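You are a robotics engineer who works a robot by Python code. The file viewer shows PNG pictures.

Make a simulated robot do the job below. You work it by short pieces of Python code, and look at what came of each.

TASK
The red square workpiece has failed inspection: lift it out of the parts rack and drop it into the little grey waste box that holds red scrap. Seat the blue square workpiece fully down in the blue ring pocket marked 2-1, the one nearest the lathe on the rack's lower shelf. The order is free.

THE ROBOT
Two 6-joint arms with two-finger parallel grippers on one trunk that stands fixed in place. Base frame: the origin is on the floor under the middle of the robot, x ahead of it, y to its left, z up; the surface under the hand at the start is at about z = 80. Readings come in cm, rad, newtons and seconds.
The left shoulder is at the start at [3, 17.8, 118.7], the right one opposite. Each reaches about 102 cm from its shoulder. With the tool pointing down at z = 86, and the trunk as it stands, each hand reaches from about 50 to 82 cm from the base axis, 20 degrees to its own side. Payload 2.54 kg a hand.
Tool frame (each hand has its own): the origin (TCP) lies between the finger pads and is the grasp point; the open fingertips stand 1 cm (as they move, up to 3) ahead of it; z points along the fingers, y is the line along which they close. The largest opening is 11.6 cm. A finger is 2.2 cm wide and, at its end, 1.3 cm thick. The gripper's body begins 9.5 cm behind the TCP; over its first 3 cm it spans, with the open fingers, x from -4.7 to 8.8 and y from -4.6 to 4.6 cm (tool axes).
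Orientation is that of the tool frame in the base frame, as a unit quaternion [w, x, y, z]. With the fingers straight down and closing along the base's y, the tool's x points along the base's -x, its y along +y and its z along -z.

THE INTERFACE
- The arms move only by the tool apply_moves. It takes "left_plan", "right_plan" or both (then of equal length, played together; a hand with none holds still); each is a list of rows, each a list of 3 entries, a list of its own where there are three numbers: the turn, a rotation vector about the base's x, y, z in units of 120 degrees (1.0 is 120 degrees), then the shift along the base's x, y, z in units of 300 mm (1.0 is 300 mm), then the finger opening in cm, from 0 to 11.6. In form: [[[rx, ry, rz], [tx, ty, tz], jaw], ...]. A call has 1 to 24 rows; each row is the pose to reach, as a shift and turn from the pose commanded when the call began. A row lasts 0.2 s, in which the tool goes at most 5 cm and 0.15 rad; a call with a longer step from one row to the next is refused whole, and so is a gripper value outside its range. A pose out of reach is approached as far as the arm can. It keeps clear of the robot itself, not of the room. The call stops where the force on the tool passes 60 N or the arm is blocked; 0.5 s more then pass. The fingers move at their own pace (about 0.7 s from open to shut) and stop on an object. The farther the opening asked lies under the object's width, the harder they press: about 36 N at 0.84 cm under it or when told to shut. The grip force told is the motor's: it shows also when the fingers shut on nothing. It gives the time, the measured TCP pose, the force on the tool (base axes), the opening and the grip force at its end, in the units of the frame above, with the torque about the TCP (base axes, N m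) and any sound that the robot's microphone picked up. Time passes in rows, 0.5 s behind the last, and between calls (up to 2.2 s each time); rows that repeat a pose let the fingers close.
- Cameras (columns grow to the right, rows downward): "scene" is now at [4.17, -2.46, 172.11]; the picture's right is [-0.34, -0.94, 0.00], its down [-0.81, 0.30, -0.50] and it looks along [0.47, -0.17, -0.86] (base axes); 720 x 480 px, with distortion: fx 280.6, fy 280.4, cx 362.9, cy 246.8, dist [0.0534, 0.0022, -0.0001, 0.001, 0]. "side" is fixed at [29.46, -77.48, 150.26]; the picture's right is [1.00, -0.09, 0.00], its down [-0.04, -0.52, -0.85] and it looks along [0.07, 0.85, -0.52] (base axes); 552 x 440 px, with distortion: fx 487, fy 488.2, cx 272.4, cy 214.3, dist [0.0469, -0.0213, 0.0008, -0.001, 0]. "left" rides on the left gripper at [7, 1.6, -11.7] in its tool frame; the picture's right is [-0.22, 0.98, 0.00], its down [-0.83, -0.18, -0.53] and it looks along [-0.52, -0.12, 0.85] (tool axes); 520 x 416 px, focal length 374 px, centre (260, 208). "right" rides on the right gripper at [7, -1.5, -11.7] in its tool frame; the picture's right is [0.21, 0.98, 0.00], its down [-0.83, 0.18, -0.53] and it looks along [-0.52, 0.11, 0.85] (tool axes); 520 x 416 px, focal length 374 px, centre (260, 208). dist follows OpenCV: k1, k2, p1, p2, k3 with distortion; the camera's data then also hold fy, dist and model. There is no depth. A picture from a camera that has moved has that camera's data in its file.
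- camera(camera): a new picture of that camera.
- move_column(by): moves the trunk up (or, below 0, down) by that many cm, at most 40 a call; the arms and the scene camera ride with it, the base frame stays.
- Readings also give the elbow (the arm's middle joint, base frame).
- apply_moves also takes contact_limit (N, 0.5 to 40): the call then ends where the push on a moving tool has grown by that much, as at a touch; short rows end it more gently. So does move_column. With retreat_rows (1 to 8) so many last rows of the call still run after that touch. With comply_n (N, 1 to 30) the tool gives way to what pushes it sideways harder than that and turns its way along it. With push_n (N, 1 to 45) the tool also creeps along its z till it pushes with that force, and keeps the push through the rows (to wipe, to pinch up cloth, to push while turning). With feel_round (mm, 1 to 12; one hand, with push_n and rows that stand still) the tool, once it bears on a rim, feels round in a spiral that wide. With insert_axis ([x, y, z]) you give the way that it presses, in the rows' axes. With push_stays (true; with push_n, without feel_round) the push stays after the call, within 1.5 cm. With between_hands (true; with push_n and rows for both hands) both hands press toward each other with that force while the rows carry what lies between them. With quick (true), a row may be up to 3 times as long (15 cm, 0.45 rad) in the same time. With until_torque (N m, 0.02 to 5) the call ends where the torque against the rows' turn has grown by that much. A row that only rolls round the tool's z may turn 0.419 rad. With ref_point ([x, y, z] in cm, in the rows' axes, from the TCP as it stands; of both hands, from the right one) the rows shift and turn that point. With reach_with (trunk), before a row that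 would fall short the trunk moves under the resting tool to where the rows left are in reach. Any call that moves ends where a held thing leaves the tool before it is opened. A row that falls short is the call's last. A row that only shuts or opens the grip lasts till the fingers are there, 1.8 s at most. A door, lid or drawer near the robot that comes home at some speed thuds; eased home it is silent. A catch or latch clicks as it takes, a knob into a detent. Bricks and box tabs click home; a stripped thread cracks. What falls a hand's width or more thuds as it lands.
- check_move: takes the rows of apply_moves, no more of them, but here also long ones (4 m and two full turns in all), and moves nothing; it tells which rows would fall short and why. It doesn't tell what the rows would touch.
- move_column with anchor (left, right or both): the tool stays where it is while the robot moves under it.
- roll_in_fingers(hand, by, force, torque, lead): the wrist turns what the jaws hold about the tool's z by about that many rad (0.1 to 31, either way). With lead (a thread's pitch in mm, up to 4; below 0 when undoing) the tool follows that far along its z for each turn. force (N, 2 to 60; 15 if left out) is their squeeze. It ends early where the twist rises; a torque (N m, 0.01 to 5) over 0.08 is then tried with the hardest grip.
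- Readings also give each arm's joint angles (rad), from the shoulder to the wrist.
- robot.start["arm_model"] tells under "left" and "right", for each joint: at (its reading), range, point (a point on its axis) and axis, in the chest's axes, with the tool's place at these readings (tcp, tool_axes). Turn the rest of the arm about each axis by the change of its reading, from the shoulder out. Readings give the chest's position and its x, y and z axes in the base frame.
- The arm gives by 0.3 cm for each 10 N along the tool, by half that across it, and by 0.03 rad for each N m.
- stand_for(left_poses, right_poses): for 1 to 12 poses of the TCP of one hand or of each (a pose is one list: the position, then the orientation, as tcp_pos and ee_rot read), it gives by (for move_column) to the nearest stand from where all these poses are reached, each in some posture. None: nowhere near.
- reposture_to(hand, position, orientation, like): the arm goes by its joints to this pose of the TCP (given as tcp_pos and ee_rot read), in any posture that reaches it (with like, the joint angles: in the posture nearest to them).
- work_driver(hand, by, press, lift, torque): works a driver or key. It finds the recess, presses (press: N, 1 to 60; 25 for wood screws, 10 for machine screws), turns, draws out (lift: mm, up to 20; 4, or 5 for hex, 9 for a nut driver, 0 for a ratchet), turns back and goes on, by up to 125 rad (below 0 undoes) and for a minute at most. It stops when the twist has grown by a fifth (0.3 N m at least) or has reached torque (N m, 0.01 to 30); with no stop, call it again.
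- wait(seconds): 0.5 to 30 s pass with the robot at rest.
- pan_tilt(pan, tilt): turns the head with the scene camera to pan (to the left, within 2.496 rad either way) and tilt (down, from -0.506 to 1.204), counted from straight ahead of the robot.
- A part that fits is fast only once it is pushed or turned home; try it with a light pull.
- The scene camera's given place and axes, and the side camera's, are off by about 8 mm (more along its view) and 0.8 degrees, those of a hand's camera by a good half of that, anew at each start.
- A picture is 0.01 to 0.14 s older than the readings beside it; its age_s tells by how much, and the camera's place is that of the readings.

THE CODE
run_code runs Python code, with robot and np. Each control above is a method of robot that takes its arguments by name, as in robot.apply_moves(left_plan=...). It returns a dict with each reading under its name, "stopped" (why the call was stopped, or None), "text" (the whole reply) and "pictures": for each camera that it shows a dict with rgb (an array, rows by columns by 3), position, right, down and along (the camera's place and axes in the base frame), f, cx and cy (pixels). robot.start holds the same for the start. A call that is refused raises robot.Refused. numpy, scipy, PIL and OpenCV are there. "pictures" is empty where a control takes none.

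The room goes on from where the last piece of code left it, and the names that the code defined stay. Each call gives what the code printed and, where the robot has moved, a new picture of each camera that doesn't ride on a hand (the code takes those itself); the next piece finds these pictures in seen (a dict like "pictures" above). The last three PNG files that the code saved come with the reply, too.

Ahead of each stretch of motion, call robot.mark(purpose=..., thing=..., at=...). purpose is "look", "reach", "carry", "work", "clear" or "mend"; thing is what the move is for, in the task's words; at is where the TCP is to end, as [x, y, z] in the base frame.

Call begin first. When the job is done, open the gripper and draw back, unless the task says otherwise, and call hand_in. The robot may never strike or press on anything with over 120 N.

Request:
begin()

```text
The code runs in /workdir/runs/start0.
time_s: 0.0
left_tcp_pos: [39.14, 24.33, 125.08]
left_ee_rot: [-0.001, 0.0, 1.0, 0.0]
left_wrist_force: [0.4, 1.0, 0.5]
left_moment: [0.02, 0.01, 0.0]
left_opening: 11.6
left_grasp_force: 0.1
left_joint angles: [0.178, -0.169, 0.0, 1.684, 0.0, 1.569, -0.178]
left_elbow: [-2.96, 16.99, 153.95]
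right_tcp_pos: [53.43, -17.0, 126.89]
right_ee_rot: [-0.001, 0.0, 1.0, 0.0]
right_wrist_force: [0.5, -0.3, 0.2]
right_moment: [0.05, -0.02, 0.01]
right_opening: 11.59
right_grasp_force: 0.1
right_joint angles: [-0.016, 0.215, 0.0, 1.62, 0.0, 1.569, 0.016]
right_elbow: [10.47, -17.54, 153.25]
trunk travel left (down, up): [-23.4, 30.6]
chest position: [0.24, 0.15, 118.52]
chest axes: [[1.0, 0.0, -0.0021], [0.0, 1.0, -0.0001], [0.0021, 0.0001, 1.0]]
head pan, tilt: [-0.349, 1.04]
at 0 s; pictures: scene, side
```

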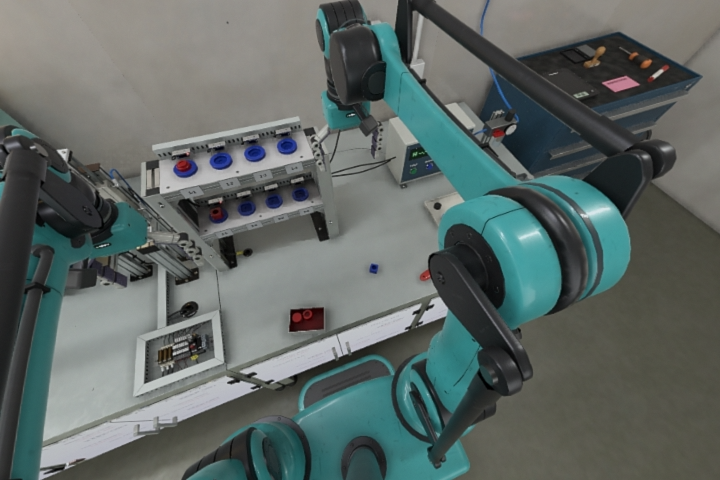

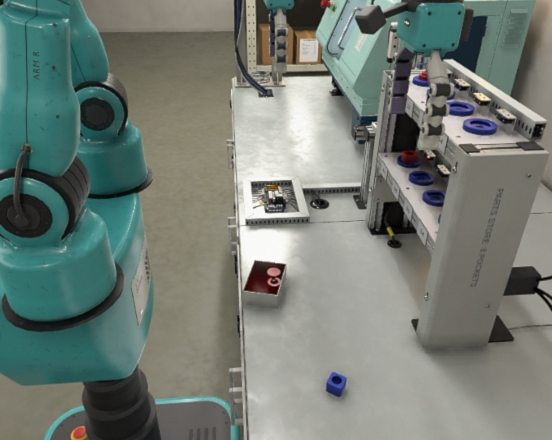

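```python
from PIL import Image
import cv2
print(robot.start.keys())
P=robot.start['pictures']
for k,v in P.items(): print(k,{a:b for a,b in v.items() if a!='rgb'})
def crop(p,box,s,name):
    im=Image.fromarray(np.asarray(p['rgb']).astype(np.uint8)).crop(box)
    im=im.resize((im.width*s,im.height*s),Image.BICUBIC); im.save(name)
crop(P['scene'],(130,100,400,350),4,'a.png')
crop(P['side'],(340,40,552,270),5,'b.png')
L=robot.camera(camera='left');R=robot.camera(camera='right')
print(L.keys())
Image.fromarray(np.hstack([L['pictures']['left']['rgb'],R['pictures']['right']['rgb']])).save('c.png')
print(robot.start['arm_model'])
```

```text
dict_keys(['stopped', 'text', 'time_s', 'left_tcp_pos', 'left_ee_rot', 'left_wrist_force', 'left_moment', 'left_opening', 'left_grasp_force', 'left_joint angles', 'left_elbow', 'right_tcp_pos', 'right_ee_rot', 'right_wrist_force', 'right_moment', 'right_opening', 'right_grasp_force', 'right_joint angles', 'right_elbow', 'trunk travel left (down, up)', 'chest position', 'chest axes', 'head pan, tilt', 'pictures', 'arm_model'])
scene {'position': array([  4.17,  -2.46, 172.11]), 'right': array([-3.423e-01, -9.396e-01,  9.000e-04]), 'down': array([-0.8114,  0.2951, -0.5045]), 'along': array([ 0.4738, -0.1734, -0.8634]), 'f': 280.6, 'cx': 362.9, 'cy': 246.8, 'fy': 280.4, 'dist': array([ 0.0534,  0.0022, -0.0001,  0.001 ,  0.    ]), 'model': 'radial', 'age_s': 0.025}
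right {'position': array([ 46.49, -18.61, 138.67]), 'right': array([-0.2151,  0.9766, -0.0013]), 'down': array([0.8263, 0.1826, 0.5327]), 'along': array([ 0.5205,  0.1134, -0.8464]), 'f': 373.9, 'cx': 260.0, 'cy': 208.0, 'age_s': 0.026}
left {'position': array([ 32.2 ,  25.76, 136.88]), 'right': array([ 0.215 ,  0.9766, -0.0016]), 'down': array([ 0.8259, -0.181 ,  0.534 ]), 'along': array([ 0.5213, -0.116 , -0.8455]), 'f': 373.9, 'cx': 260.0, 'cy': 208.0, 'age_s': 0.029}
side {'position': array([ 29.46, -77.48, 150.26]), 'right': array([ 0.9963, -0.0856,  0.    ]), 'down': array([-0.0446, -0.5187, -0.8538]), 'along': array([ 0.0731,  0.8507, -0.5206]), 'f': 487.0, 'cx': 272.4, 'cy': 214.3, 'fy': 488.2, 'dist': array([ 0.0469, -0.0213,  0.0008, -0.001 ,  0.    ]), 'model': 'radial', 'age_s': 0.035}
dict_keys(['stopped', 'text', 'taken', 'pictures'])
{'left': {'at': [0.17785, -0.17, 0.0, 1.68442, 0.0007, 1.56905, -0.17837], 'range': [[-2.25147, 2.25147], [-0.90757, 1.46608], [0.0, 0.0], [0.48869, 2.9147], [-2.86234, 2.86234], [-2.00713, 2.00713], [-3.00197, 3.00197]], 'point': [[2.78, 17.8, -16.23], [2.75, 17.8, 0.14], [0.96, 17.48, 10.59], [-3.22, 16.73, 34.98], [28.71, 22.47, 31.35], [38.55, 24.24, 31.37], [38.58, 24.24, 24.87]], 'axis': [[-0.0021, -0.0001, 1.0], [0.0, 0.0, 0.0], [0.0, 0.0, 0.0], [0.0, 0.0, 0.0], [-0.9842, -0.1769, -0.0021], [-0.1769, 0.9842, -0.001], [-0.0041, 0.0003, 1.0]], 'slides': [False, False, False, False, False, False, False], 'tcp': [38.65, 24.23, 6.87], 'tool_axes': [[-1.0, 0.0006, -0.0041], [0.0006, 1.0, -0.0003], [0.0041, -0.0003, -1.0]]}, 'right': {'at': [-0.01588, 0.21468, 0.0, 1.62036, -0.00017, 1.56957, 0.01571], 'range': [[-2.25147, 2.25147], [-0.90757, 1.46608], [0.0, 0.0], [0.48869, 2.9147], [-2.86234, 2.86234], [-2.00713, 2.00713], [-3.00197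, 3.00197]], 'point': [[2.78, -17.83, -16.24], [2.75, -17.83, 0.14], [4.98, -17.8, 10.5], [10.2, -17.72, 34.7], [42.8, -17.2, 33.15], [52.8, -17.04, 33.17], [52.82, -17.04, 26.67]], 'axis': [[0.0021, 0.0001, -1.0], [0.0, 0.0, 0.0], [0.0, 0.0, 0.0], [0.0, 0.0, 0.0], [0.9999, 0.0158, 0.0021], [-0.0158, 0.9999, 0.0], [0.0034, 0.0001, -1.0]], 'slides': [False, False, False, False, False, False, False], 'tcp': [52.88, -17.04, 8.67], 'tool_axes': [[-1.0, -0.0001, -0.0034], [-0.0001, 1.0, 0.0001], [0.0034, 0.0001, -1.0]]}}
at 0 s; pictures: a.png, b.png, c.png
```

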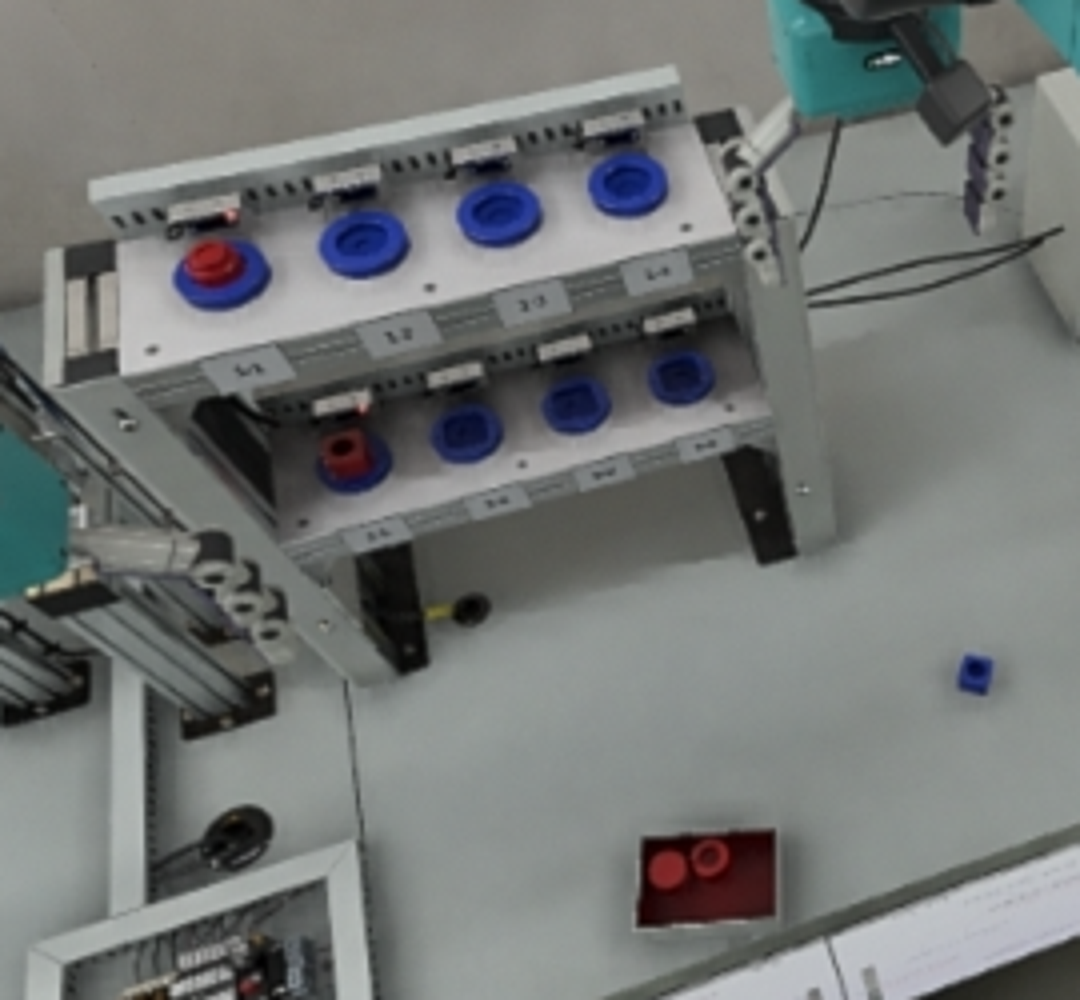

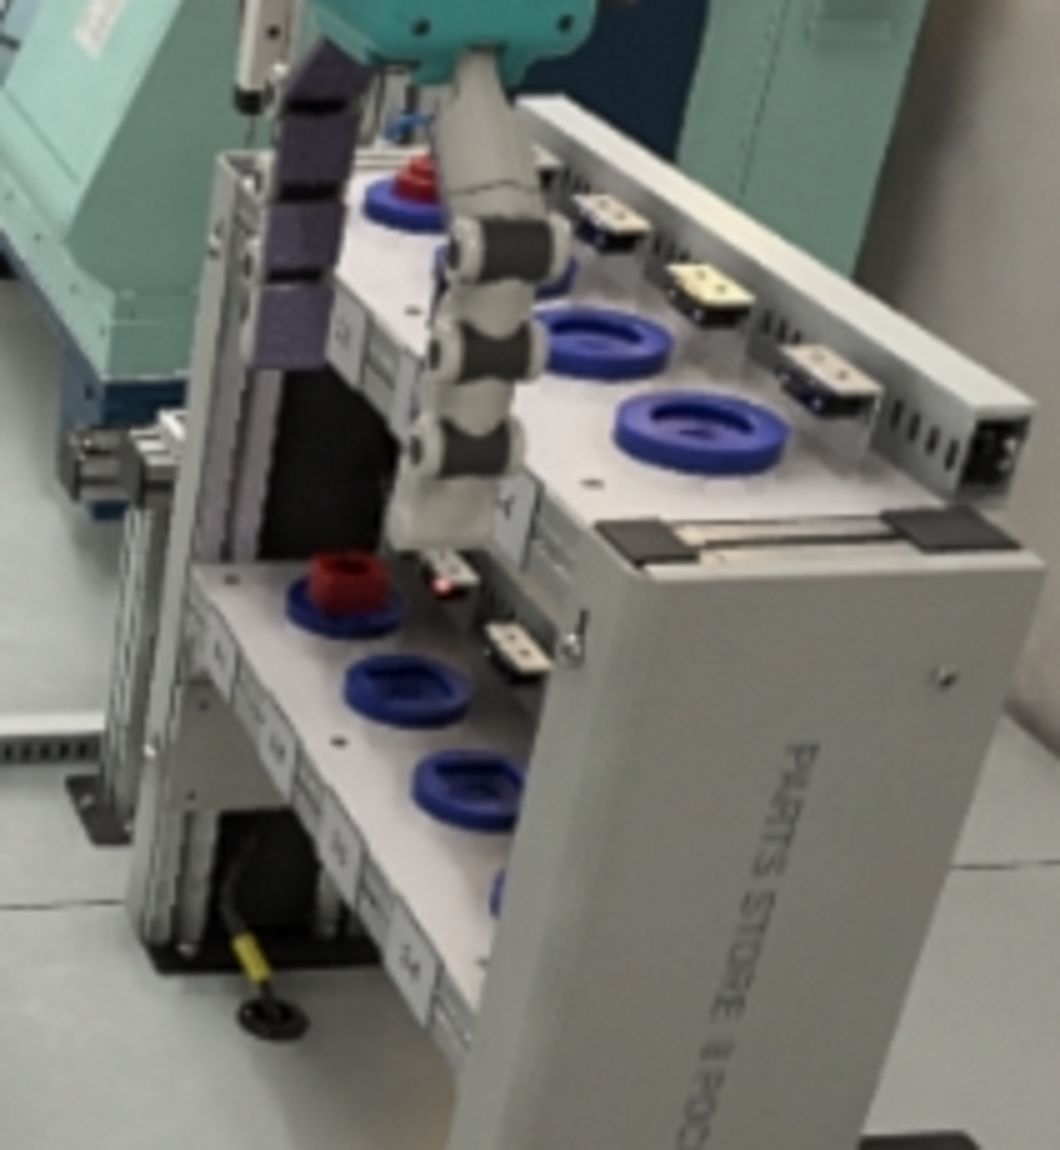

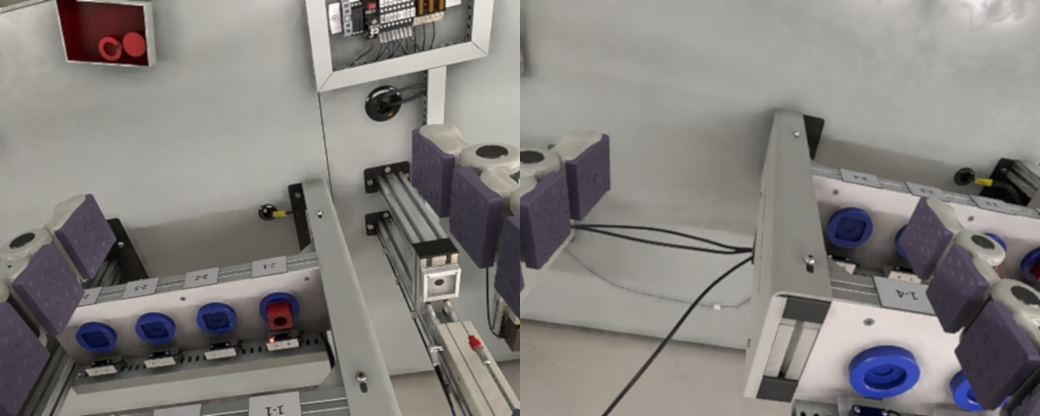

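```python
P0={k:dict(v) for k,v in P.items()}
P0['left']=L['pictures']['left'];P0['right']=R['pictures']['right']
def ray(p,u,v):
    K=np.array([[p['f'],0,p['cx']],[0,p.get('fy',p['f']),p['cy']],[0,0,1.]])
    d=np.array(p.get('dist',np.zeros(5)),float)
    x,y=cv2.undistortPoints(np.array([[[u,v]]],float),K,d)[0,0]
    r=x*np.array(p['right'])+y*np.array(p['down'])+np.array(p['along'])
    return np.array(p['position'],float),r/np.linalg.norm(r)
def proj(p,X):
    X=np.atleast_2d(np.array(X,float))-np.array(p['position'])
    C=np.stack([X@p['right'],X@p['down'],X@p['along']],1)
    K=np.array([[p['f'],0,p['cx']],[0,p.get('fy',p['f']),p['cy']],[0,0,1.]])
    d=np.array(p.get('dist',np.zeros(5)),float)
    return cv2.projectPoints(C,np.zeros(3),np.zeros(3),K,d)[0][:,0]
def onz(p,u,v,z):
    o,r=ray(p,u,v);return o+r*(z-o[2])/r[2]
def tri(obs):
    A=np.zeros((3,3));b=np.zeros(3);rs=[ray(*o) for o in obs]
    for o,r in rs:
        M=np.eye(3)-np.outer(r,r);A+=M;b+=M@o
    X=np.linalg.solve(A,b)
    return X.round(2),[round(float(np.linalg.norm(np.cross(X-o,r))),2) for o,r in rs]
def crop(p,box,s,name,grid=10,gain=1.0):
    a=np.asarray(p['rgb']).astype(np.uint8)
    if gain!=1: a=(255*(a/255.)**(1/gain)).astype(np.uint8)
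    im=Image.fromarray(a).crop(box)
    im=np.array(im.resize((im.width*s,im.height*s),Image.BICUBIC))
    if grid:
        for u in range((box[0]//grid+1)*grid,box[2],grid):
            x=int((u-box[0]+.5)*s);cv2.line(im,(x,0),(x,8),(255,255,0),1);cv2.putText(im,str(u),(x-12,20),0,.4,(255,255,0),1)
        for v in range((box[1]//grid+1)*grid,box[3],grid):
            y=int((v-box[1]+.5)*s);cv2.line(im,(0,y),(8,y),(255,255,0),1);cv2.putText(im,str(v),(10,y+4),0,.4,(255,255,0),1)
    if name: Image.fromarray(im).save(name)
    return im
crop(P0['left'],(180,240,340,370),7,'a.png',gain=1.3)
crop(P0['scene'],(190,185,270,245),13,'b.png',gain=1.3)
crop(P0['side'],(375,135,455,215),12,'c.png',gain=1.3)
```

```text
at 0 s; pictures: a.png, b.png, c.png
```

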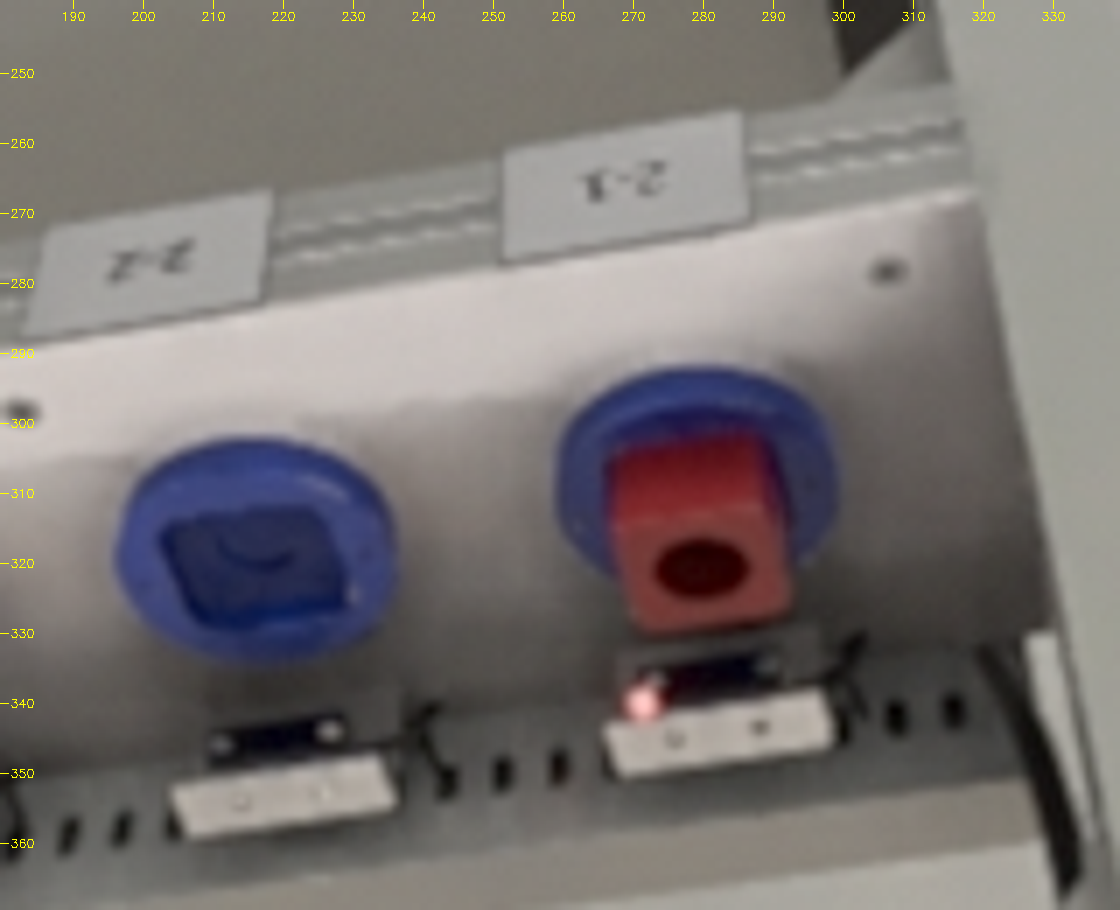

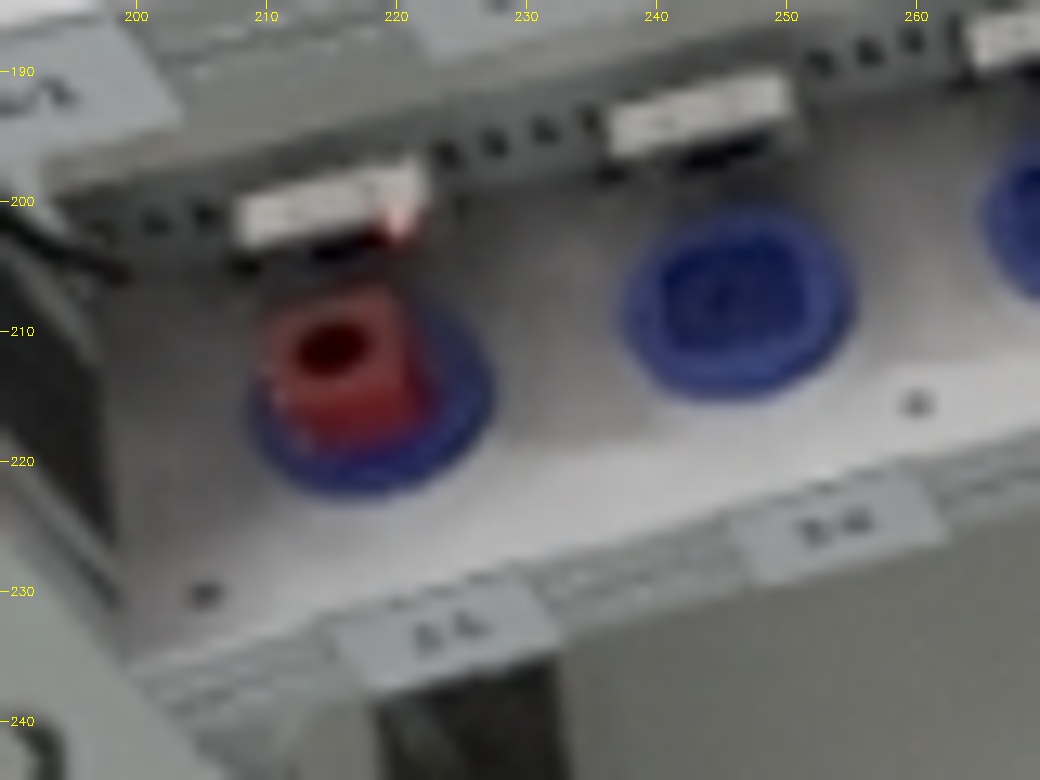

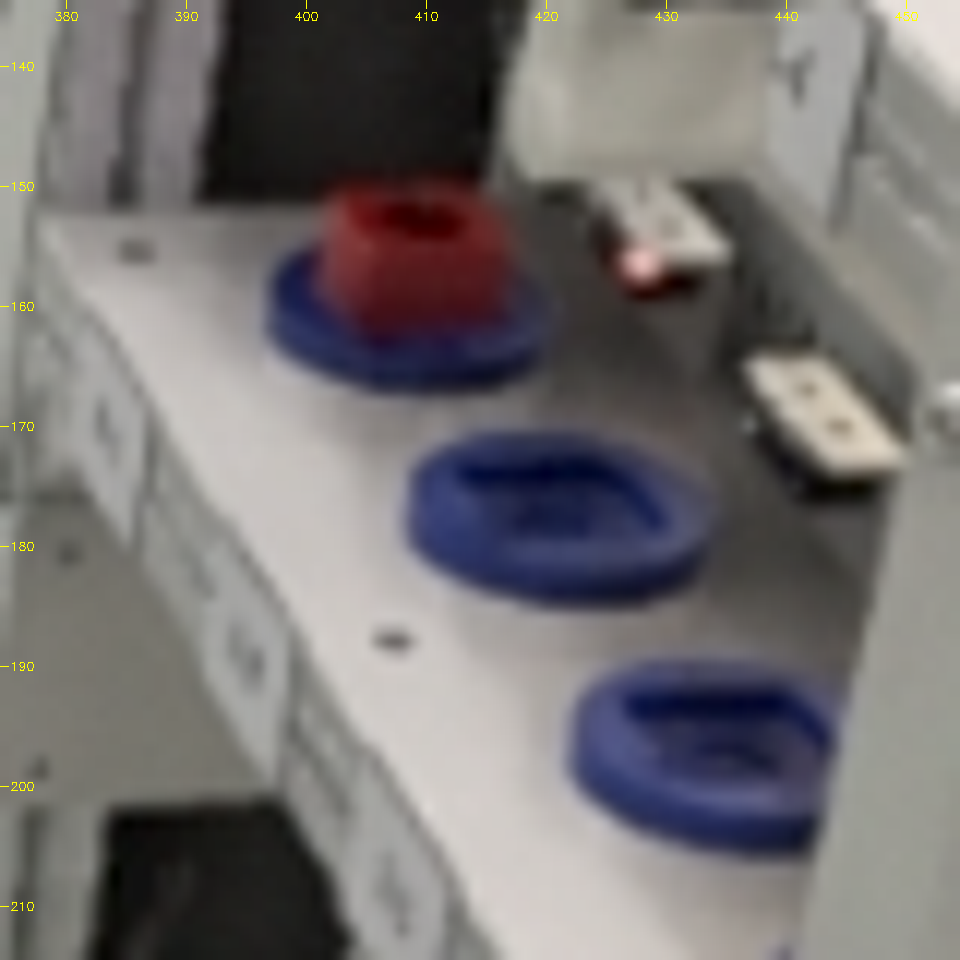

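```python
a=crop(P0['scene'],(355,250,395,290),12,None,gain=1.3)
b=crop(P0['side'],(317,364,357,404),12,None,gain=1.3)
c=crop(P0['scene'],(280,295,340,343),8,None,gain=1.3)
d=crop(P0['side'],(235,257,295,305),8,None,gain=1.3)
Image.fromarray(np.vstack([np.hstack([a,b]),np.hstack([c,d])])).save('a.png')
crop(P0['right'],(220,90,520,416),4,'b.png',grid=20,gain=1.3)
crop(P0['left'],(0,0,400,416),3,'c.png',grid=20,gain=1.3)
```

```text
at 0 s; pictures: a.png, b.png, c.png
```

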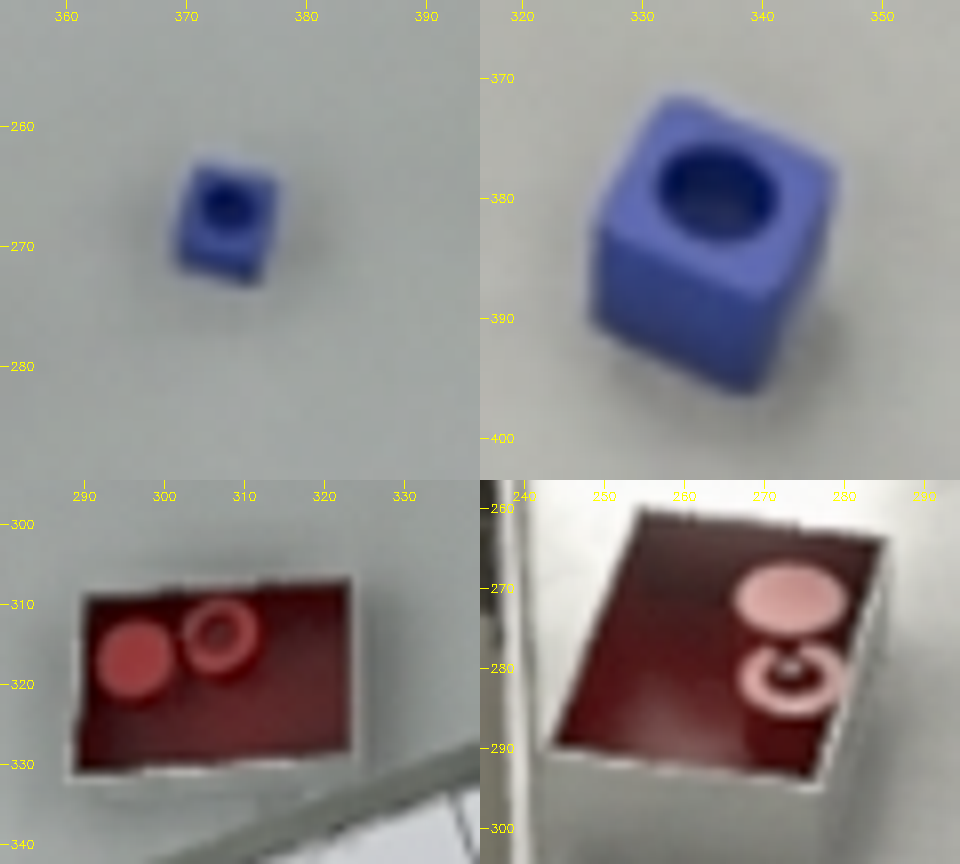

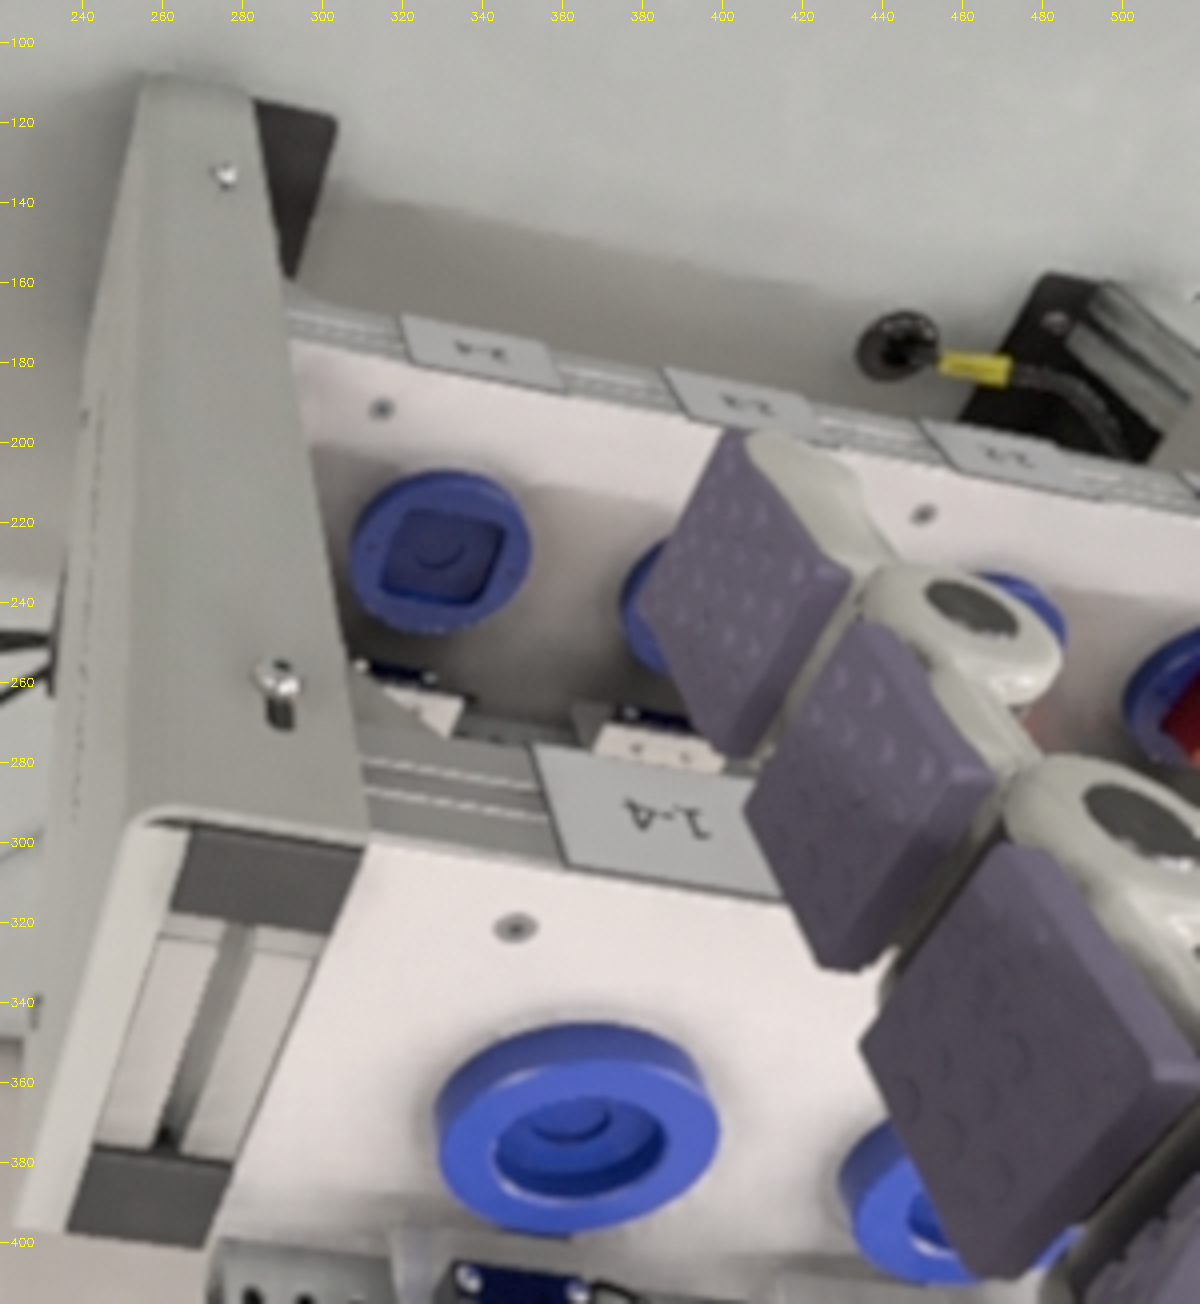

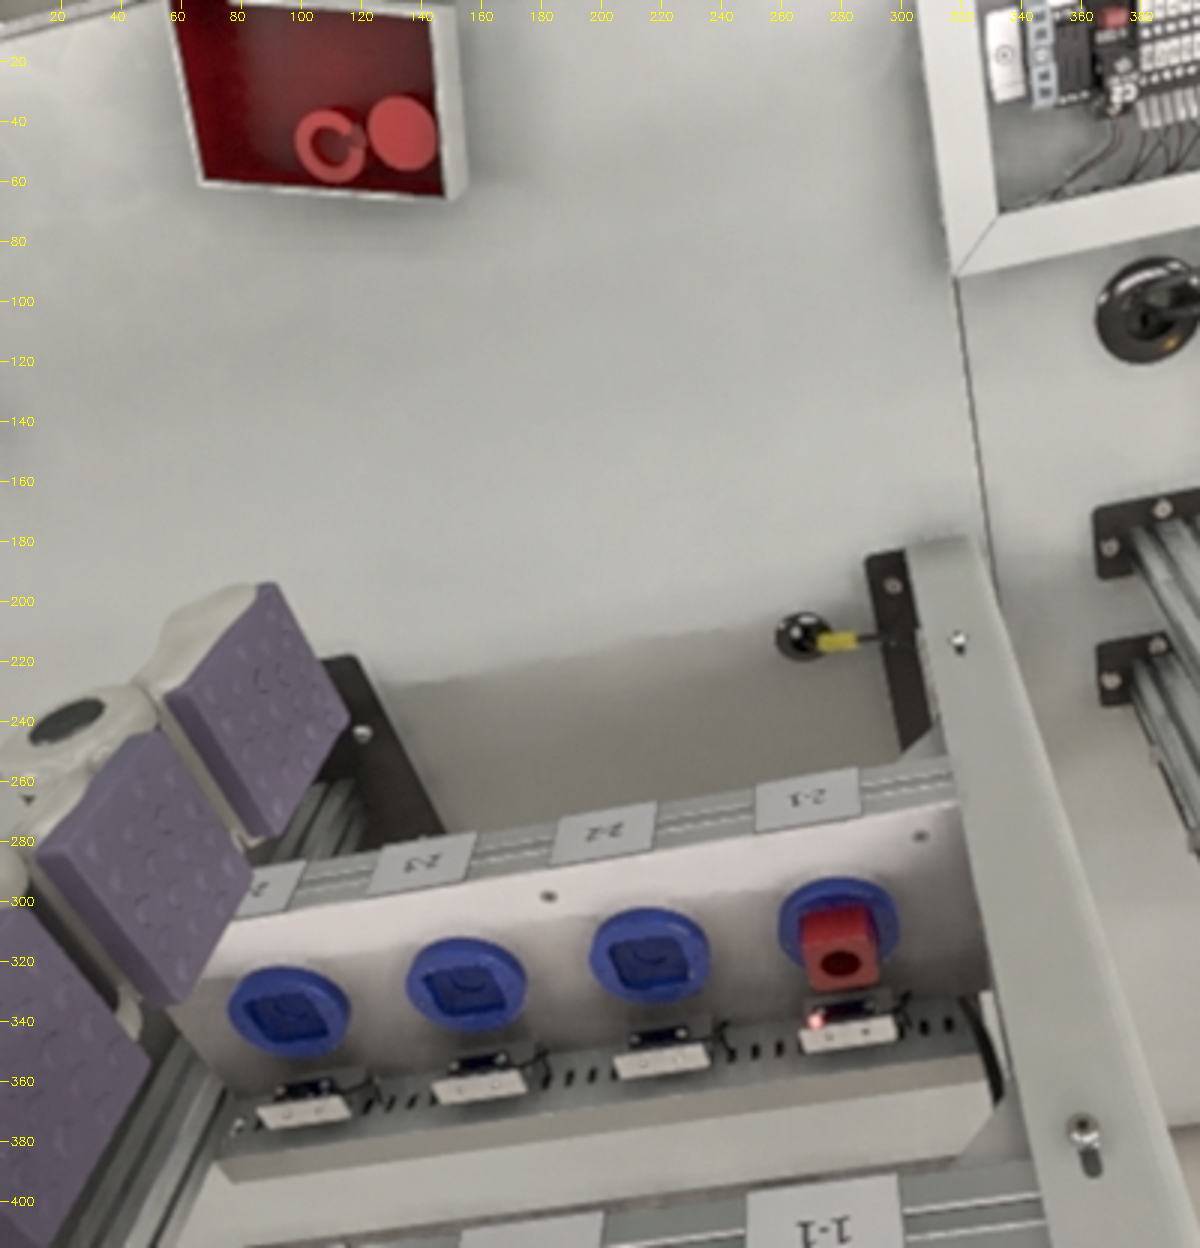

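```python
from scipy.optimize import least_squares
from scipy.spatial.transform import Rotation as Rot, Slerp
sc=lambda x,y:(130+x/4-.5,100+y/4-.5)
sd=lambda x,y:(340+x/5-.5,40+y/5-.5)
OBS={
'red':dict(left=(280,320.6),scene=(215,211.3),side=(409.2,152.8)),
's1':dict(left=(306.3,278.3),scene=(205.2,230.2),side=(385.8,155.4)),
's2':dict(left=(182.3,298.3),scene=(260,215.7),side=(407.3,187.8),right=(450.5,217.9)),
's3':dict(right=(315,191.7),scene=sc(730,407)),
't3':dict(right=(348.2,321.3),scene=sc(686,228),side=sd(592,483)),
't2':dict(scene=sc(430,288),side=sd(413,311)),
'blue':dict(scene=(373.5,266.8),side=(336.3,379.5)),
'b1':dict(scene=(290,308.7),side=(285.5,263.5),left=(148,66)),
'b2':dict(scene=(323.5,306.7),side=(276.5,294.7),left=(66.5,60)),
'b3':dict(scene=(323.5,328.5),side=(243,290)),
'b4':dict(scene=(288.3,331.5),side=(254.3,259.7),left=(143,3)),
'grom':dict(left=(267.5,211.8),right=(444,176),scene=sc(471,608),side=sd(272,1017)),
'pul':dict(left=(360.7,377.5),scene=sc(126,420),side=sd(214,243)),
'pur':dict(right=(289,260),side=sd(572,645)),
'pll':dict(left=(319.3,212.5),scene=sc(324,625),side=sd(150,750)),
'plr':dict(right=(276,133),scene=sc(802,488),side=(426,296)),
'p22':dict(left=(216.2,320.5),scene=(246,207),side=(421,176.2)),
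'l21a':dict(left=(286.7,271.3),scene=(215,232.8)),
'l21b':dict(left=(251,277.5),scene=(229.3,229)),
}
def adj(p,x):
    q=dict(p);R=Rot.from_rotvec(x[3:]).as_matrix()
    q['position']=np.array(p['position'])+x[:3]
    for k in('right','down','along'):q[k]=R@np.array(p[k])
    return q
cams=['scene','side','left','right'];names=list(OBS)
X0=np.array([tri([(P0[c],*uv) for c,uv in OBS[n].items()])[0] for n in names])
def res(x):
    C={c:adj(P0[c],x[6*i:6*i+6]) for i,c in enumerate(cams)}
    X=x[24:].reshape(-1,3);r=[]
    for n,Xi in zip(names,X):
        for c,uv in OBS[n].items(): r+=list((proj(C[c],Xi)[0]-uv)/0.5)
    for i,c in enumerate(cams):
        k=1 if i<2 else .55
        r+=list(x[6*i:6*i+3]/(.5*k))+list(x[6*i+3:6*i+6]/(.008*k))
    return np.array(r)
s=least_squares(res,np.r_[np.zeros(24),X0.ravel()],loss='soft_l1')
print(s.cost,s.x[:24].reshape(4,6).round(3))
PA={c:adj(P0[c],s.x[6*i:6*i+6]) for i,c in enumerate(cams)}
XX=dict(zip(names,s.x[24:].reshape(-1,3)))
for n,x0 in zip(names,X0):print(n,XX[n].round(2),x0,[ (proj(PA[c],XX[n])[0]-uv).round(1).tolist() for c,uv in OBS[n].items()])
```

```text
12.076567277933869 [[ 0.204 -0.169  0.605 -0.006 -0.005 -0.004]
 [-0.005 -0.206  0.531 -0.003 -0.     0.002]
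 [ 0.23  -0.085 -0.251  0.002 -0.003 -0.001]
 [-0.433  0.256 -0.042  0.004  0.003  0.003]]
red [ 68.55  20.25 105.12] [ 68.38  20.61 104.75] [[-0.1, -0.2], [-0.1, -0.1], [0.2, -0.2]]
s1 [ 64.63  24.39 102.69] [ 64.49  24.79 102.3 ] [[0.0, -0.0], [0.0, -0.2], [-0.1, 0.0]]
s2 [ 64.61   8.5  102.67] [ 64.78   8.71 102.18] [[0.0, -0.1], [0.2, -0.2], [-0.1, 0.0], [0.0, 0.1]]
s3 [ 64.55  -7.9  102.86] [67.34 -7.19 98.31] [[0.0, 0.0], [0.0, 0.0]]
t3 [ 64.78  -7.8  120.74] [ 65.21  -7.43 120.03] [[-0.0, -0.0], [-0.0, -0.0], [-0.0, -0.0]]
t2 [ 64.7    8.55 120.83] [ 64.86   9.36 120.02] [[-0.0, -0.2], [-0.1, 0.1]]
blue [ 45.08 -22.14  82.95] [ 45.04 -21.28  81.79] [[-0.0, -0.0], [-0.0, 0.0]]
b1 [39.68  8.87 84.44] [39.35  9.17 84.29] [[0.0, -0.0], [0.2, -0.0], [-0.0, -0.1]]
b2 [36.66 -1.37 84.41] [36.32 -1.06 84.32] [[-0.1, -0.2], [-0.1, 0.0], [0.0, -0.0]]
b3 [29.88  0.56 84.51] [29.7   1.45 83.63] [[-0.0, -0.1], [-0.0, 0.0]]
b4 [32.66 10.97 84.35] [32.4  11.25 84.26] [[-0.0, 0.5], [-0.5, -0.0], [-0.0, 0.4]]
grom [67.94 19.26 81.16] [68.18 19.6  80.45] [[0.0, 0.2], [0.1, -0.1], [0.0, 0.2], [0.1, 0.1]]
pul [ 62.91  27.76 117.49] [ 62.86  28.12 117.22] [[0.0, 0.3], [0.1, 0.6], [-0.1, 0.4]]
pur [ 63.   -12.31 117.36] [ 63.04 -12.76 117.53] [[0.0, -0.1], [0.2, -0.1]]
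pll [62.77 27.72 91.92] [62.65 28.18 91.52] [[0.1, 0.2], [0.4, 0.4], [-0.0, -0.1]]
plr [ 62.91 -12.28  91.74] [ 63.29 -11.91  90.78] [[-0.0, 0.1], [0.1, 0.3], [0.0, -0.1]]
p22 [ 68.61  11.89 103.49] [ 68.4   12.2  103.18] [[-0.1, -0.1], [-0.1, 0.1], [0.2, -0.2]]
l21a [ 63.71  22.17 101.86] [ 61.43  22.33 103.48] [[-0.1, -0.2], [-0.2, -0.9]]
l21b [ 62.97  17.84 102.74] [ 60.9   18.18 104.11] [[-0.0, -0.2], [-0.2, -0.9]]
at 0 s; pictures: none, as the robot has not moved
```

```python
crop(P0['side'],(340,0,500,170),6,'a.png',gain=1.3)
crop(P0['scene'],(295,0,435,180),6,'b.png',gain=1.3)
crop(P0['scene'],(0,110,240,300),5,'c.png',gain=1.3,grid=20)
def onplane(p,u,v,ax,val):
    o,r=ray(p,u,v);return (o+r*(val-o[ax])/r[ax]).round(2)
for uv in [(332,371),(346.8,377),(340.3,388.5),(325.5,382)]: print('blue top',onz(PA['side'],*uv,82.95).round(2))
# shelf edges
for uv in [(251,277.5),(286.7,271.3),(318,267.3),(216.5,282.5)]: print('low edge',onz(PA['left'],*uv,102.68).round(2))
for uv in [(312,300),(361,305.5)]: print('top edge',onz(PA['right'],*uv,120.75).round(2))
for uv in [(352,275),(310,272)]: print('top under',onplane(PA['right'],*uv,0,63.3))
for uv in [(248.5,399),(298.5,391),(340,387)]: print('top under L',onplane(PA['left'],*uv,0,63.3))
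for uv in [(319,267),(343,390)]: print('post',onplane(PA['left'],*uv,0,63.0))
for uv in [(267,313.5),(290.5,310),(293,327.5),(269.5,331)]: print('red top',onz(PA['left'],*uv,105.12).round(2))
for uv in [(202,314.5),(225.5,311),(230,326.5),(206.5,330.5)]: print('p22',onz(PA['left'],*uv,103.5).round(2))
for uv in [(320,216),(346,219.5),(340.5,241),(314,238.5)]: print('p24',onz(PA['right'],*uv,103.6).round(2))
```

```text
blue top [ 44.69 -20.3   82.95]
blue top [ 46.99 -21.76  82.95]
blue top [ 45.39 -24.01  82.95]
blue top [ 43.15 -22.51  82.95]
low edge [ 63.05  17.83 102.68]
low edge [ 63.01  22.26 102.68]
low edge [ 63.2   26.03 102.68]
low edge [ 62.94  13.5  102.68]
top edge [ 63.31 -10.88 120.75]
top edge [ 63.09  -7.5  120.75]
top under [ 63.3   -7.33 117.47]
top under [ 63.3  -10.69 117.95]
top under L [ 63.3   17.84 117.86]
top under L [ 63.3   22.31 117.71]
top under L [ 63.3   25.89 117.83]
post [ 63.    26.15 102.88]
post [ 63.    26.09 118.31]
red top [ 67.    18.95 105.12]
red top [ 67.02  21.85 105.12]
red top [ 70.18  21.61 105.12]
red top [ 70.19  18.6  105.12]
p22 [ 67.15  10.44 103.5 ]
p22 [ 67.18  13.55 103.5 ]
p22 [ 70.13  13.35 103.5 ]
p22 [ 70.22  10.11 103.5 ]
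p24 [ 67.05  -6.66 103.6 ]
p24 [ 66.86  -3.65 103.6 ]
p24 [ 69.88  -3.25 103.6 ]
p24 [ 70.2   -6.39 103.6 ]
at 0 s; pictures: a.png, b.png, c.png
```

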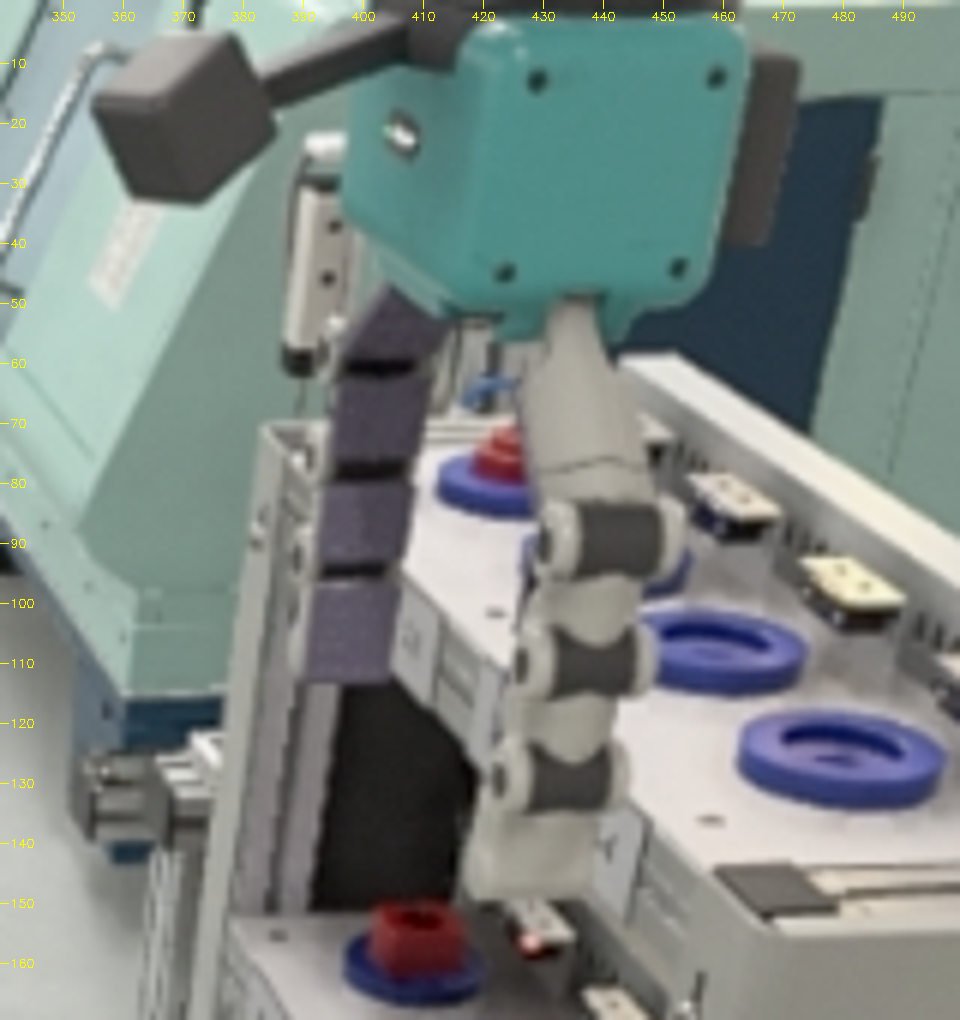

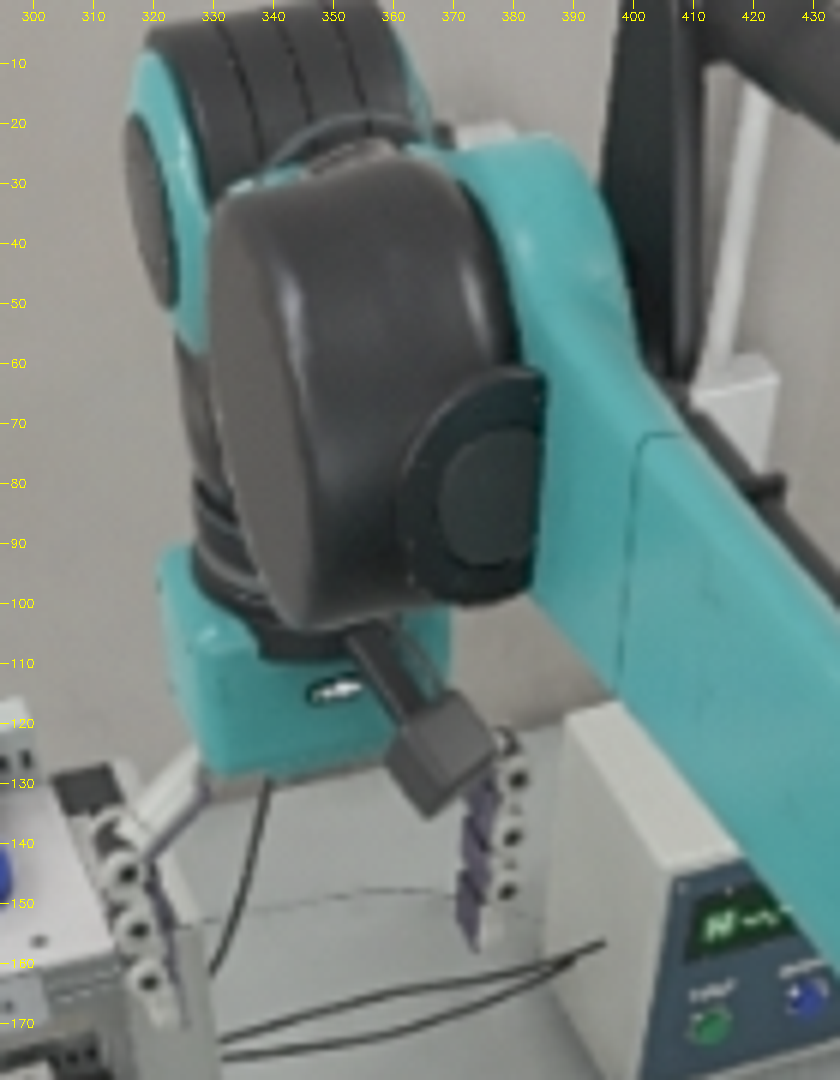

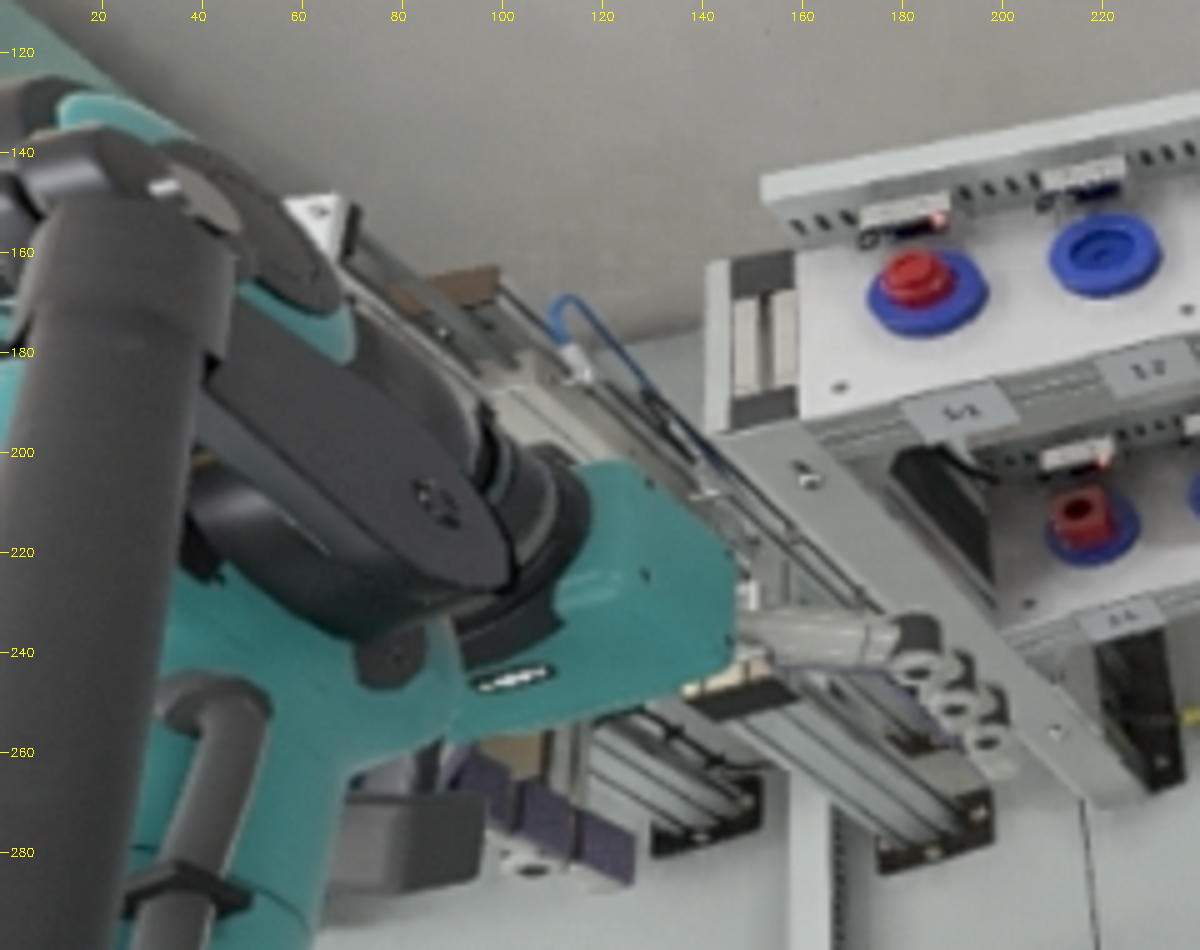

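```python
T=np.array([53.43,-17,126.89])
def tl(X): d=X-T; return (np.array([-d[0],d[1],-d[2]])).round(2)
for n,uv,y in [('body top R',(464,3),-21.4),('body bot R',(457,49),-21.4),('body bot L',(414,51),-21.4),('body top L',(419,4),-21.4),('plate top',(472.5,9),-19),('plate bot',(467,40),-19),
 ('cam l',(354.5,17),-18.5),('cam bl',(361,32),-18.5),('cam b',(372,33),-19.5),('cam t',(377,4),-18.5),('cam r',(385,20),-19.5),
 ('tip near L',(417,148.5),-23.5),('tip near R',(437,148.5),-24),('tip far L',(389.5,113),-11.2),('tip far R',(404,113),-11.2),('pad top',(405.5,95.5),-11.2),('knuckle L',(420,129),-24),('knuckle R',(444,129),-24)]:
    print(n,tl(onplane(PA['side'],*uv,1,y)))
for n,uv in [('L pad tip a',(92,194)),('L pad tip b',(116,240)),('pad rear a',(58,231)),('pad rear b',(88,279))]:
    print(n,onplane(P0['left'],*uv,1,24.33-5.8)-np.array([39.14,24.33,125.08]))
for n,uv in [('knuckle1',(319.3,163.2)),('k2',(317.3,154.3)),('k3',(315.5,145)),('k1r',(379,148)),('k2r',(379.8,139)),('k3r',(380.8,129.3)),('k3 out',(311,145))]:
    print(n,tl(onplane(PA['scene'],*uv,0,53.43-1.3)))
for n,uv in [('wrist L',(317,15)),('wrist L2',(323.5,60)),('flange',(326,90))]:
    print(n,tl(onplane(PA['scene'],*uv,0,53.43)))
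```

```text
body top R [ -1.86  -4.4  -15.33]
body bot R [ -2.1   -4.4  -10.46]
body bot L [  2.93  -4.4  -10.37]
body top L [  3.18  -4.4  -15.33]
plate top [ -4.11  -2.   -14.31]
plate bot [ -4.22  -2.   -10.9 ]
cam l [  9.51  -1.5  -13.64]
cam bl [  8.58  -1.5  -11.99]
cam b [  7.53  -2.5  -12.05]
cam t [  7.02  -1.5  -14.97]
cam r [  6.18  -2.5  -13.43]
tip near L [ 1.47 -6.5   0.85]
tip near R [-0.85 -7.    0.72]
tip far L [1.36 5.8  0.71]
tip far R [-0.8   5.8   0.79]
pad top [-0.63  5.8  -1.8 ]
knuckle L [ 1.72 -7.   -1.9 ]
knuckle R [-1.24 -7.   -1.8 ]
L pad tip a [-1.75 -5.8   0.39]
L pad tip b [ 0.31 -5.8   0.42]
pad rear a [-1.91 -5.8   2.84]
pad rear b [ 0.04 -5.8   2.84]
knuckle1 [ 1.3   6.74 -1.82]
k2 [ 1.3   6.84 -4.29]
k3 [ 1.3   6.87 -6.67]
k1r [ 1.3  -7.4  -1.85]
k2r [ 1.3  -7.44 -4.26]
k3r [ 1.3  -7.52 -6.67]
k3 out [ 1.3   7.78 -6.92]
wrist L [ -0.    3.2 -26.9]
wrist L2 [ -0.     2.98 -21.12]
flange [ -0.     3.12 -16.36]
at 0 s; pictures: none, as the robot has not moved
```

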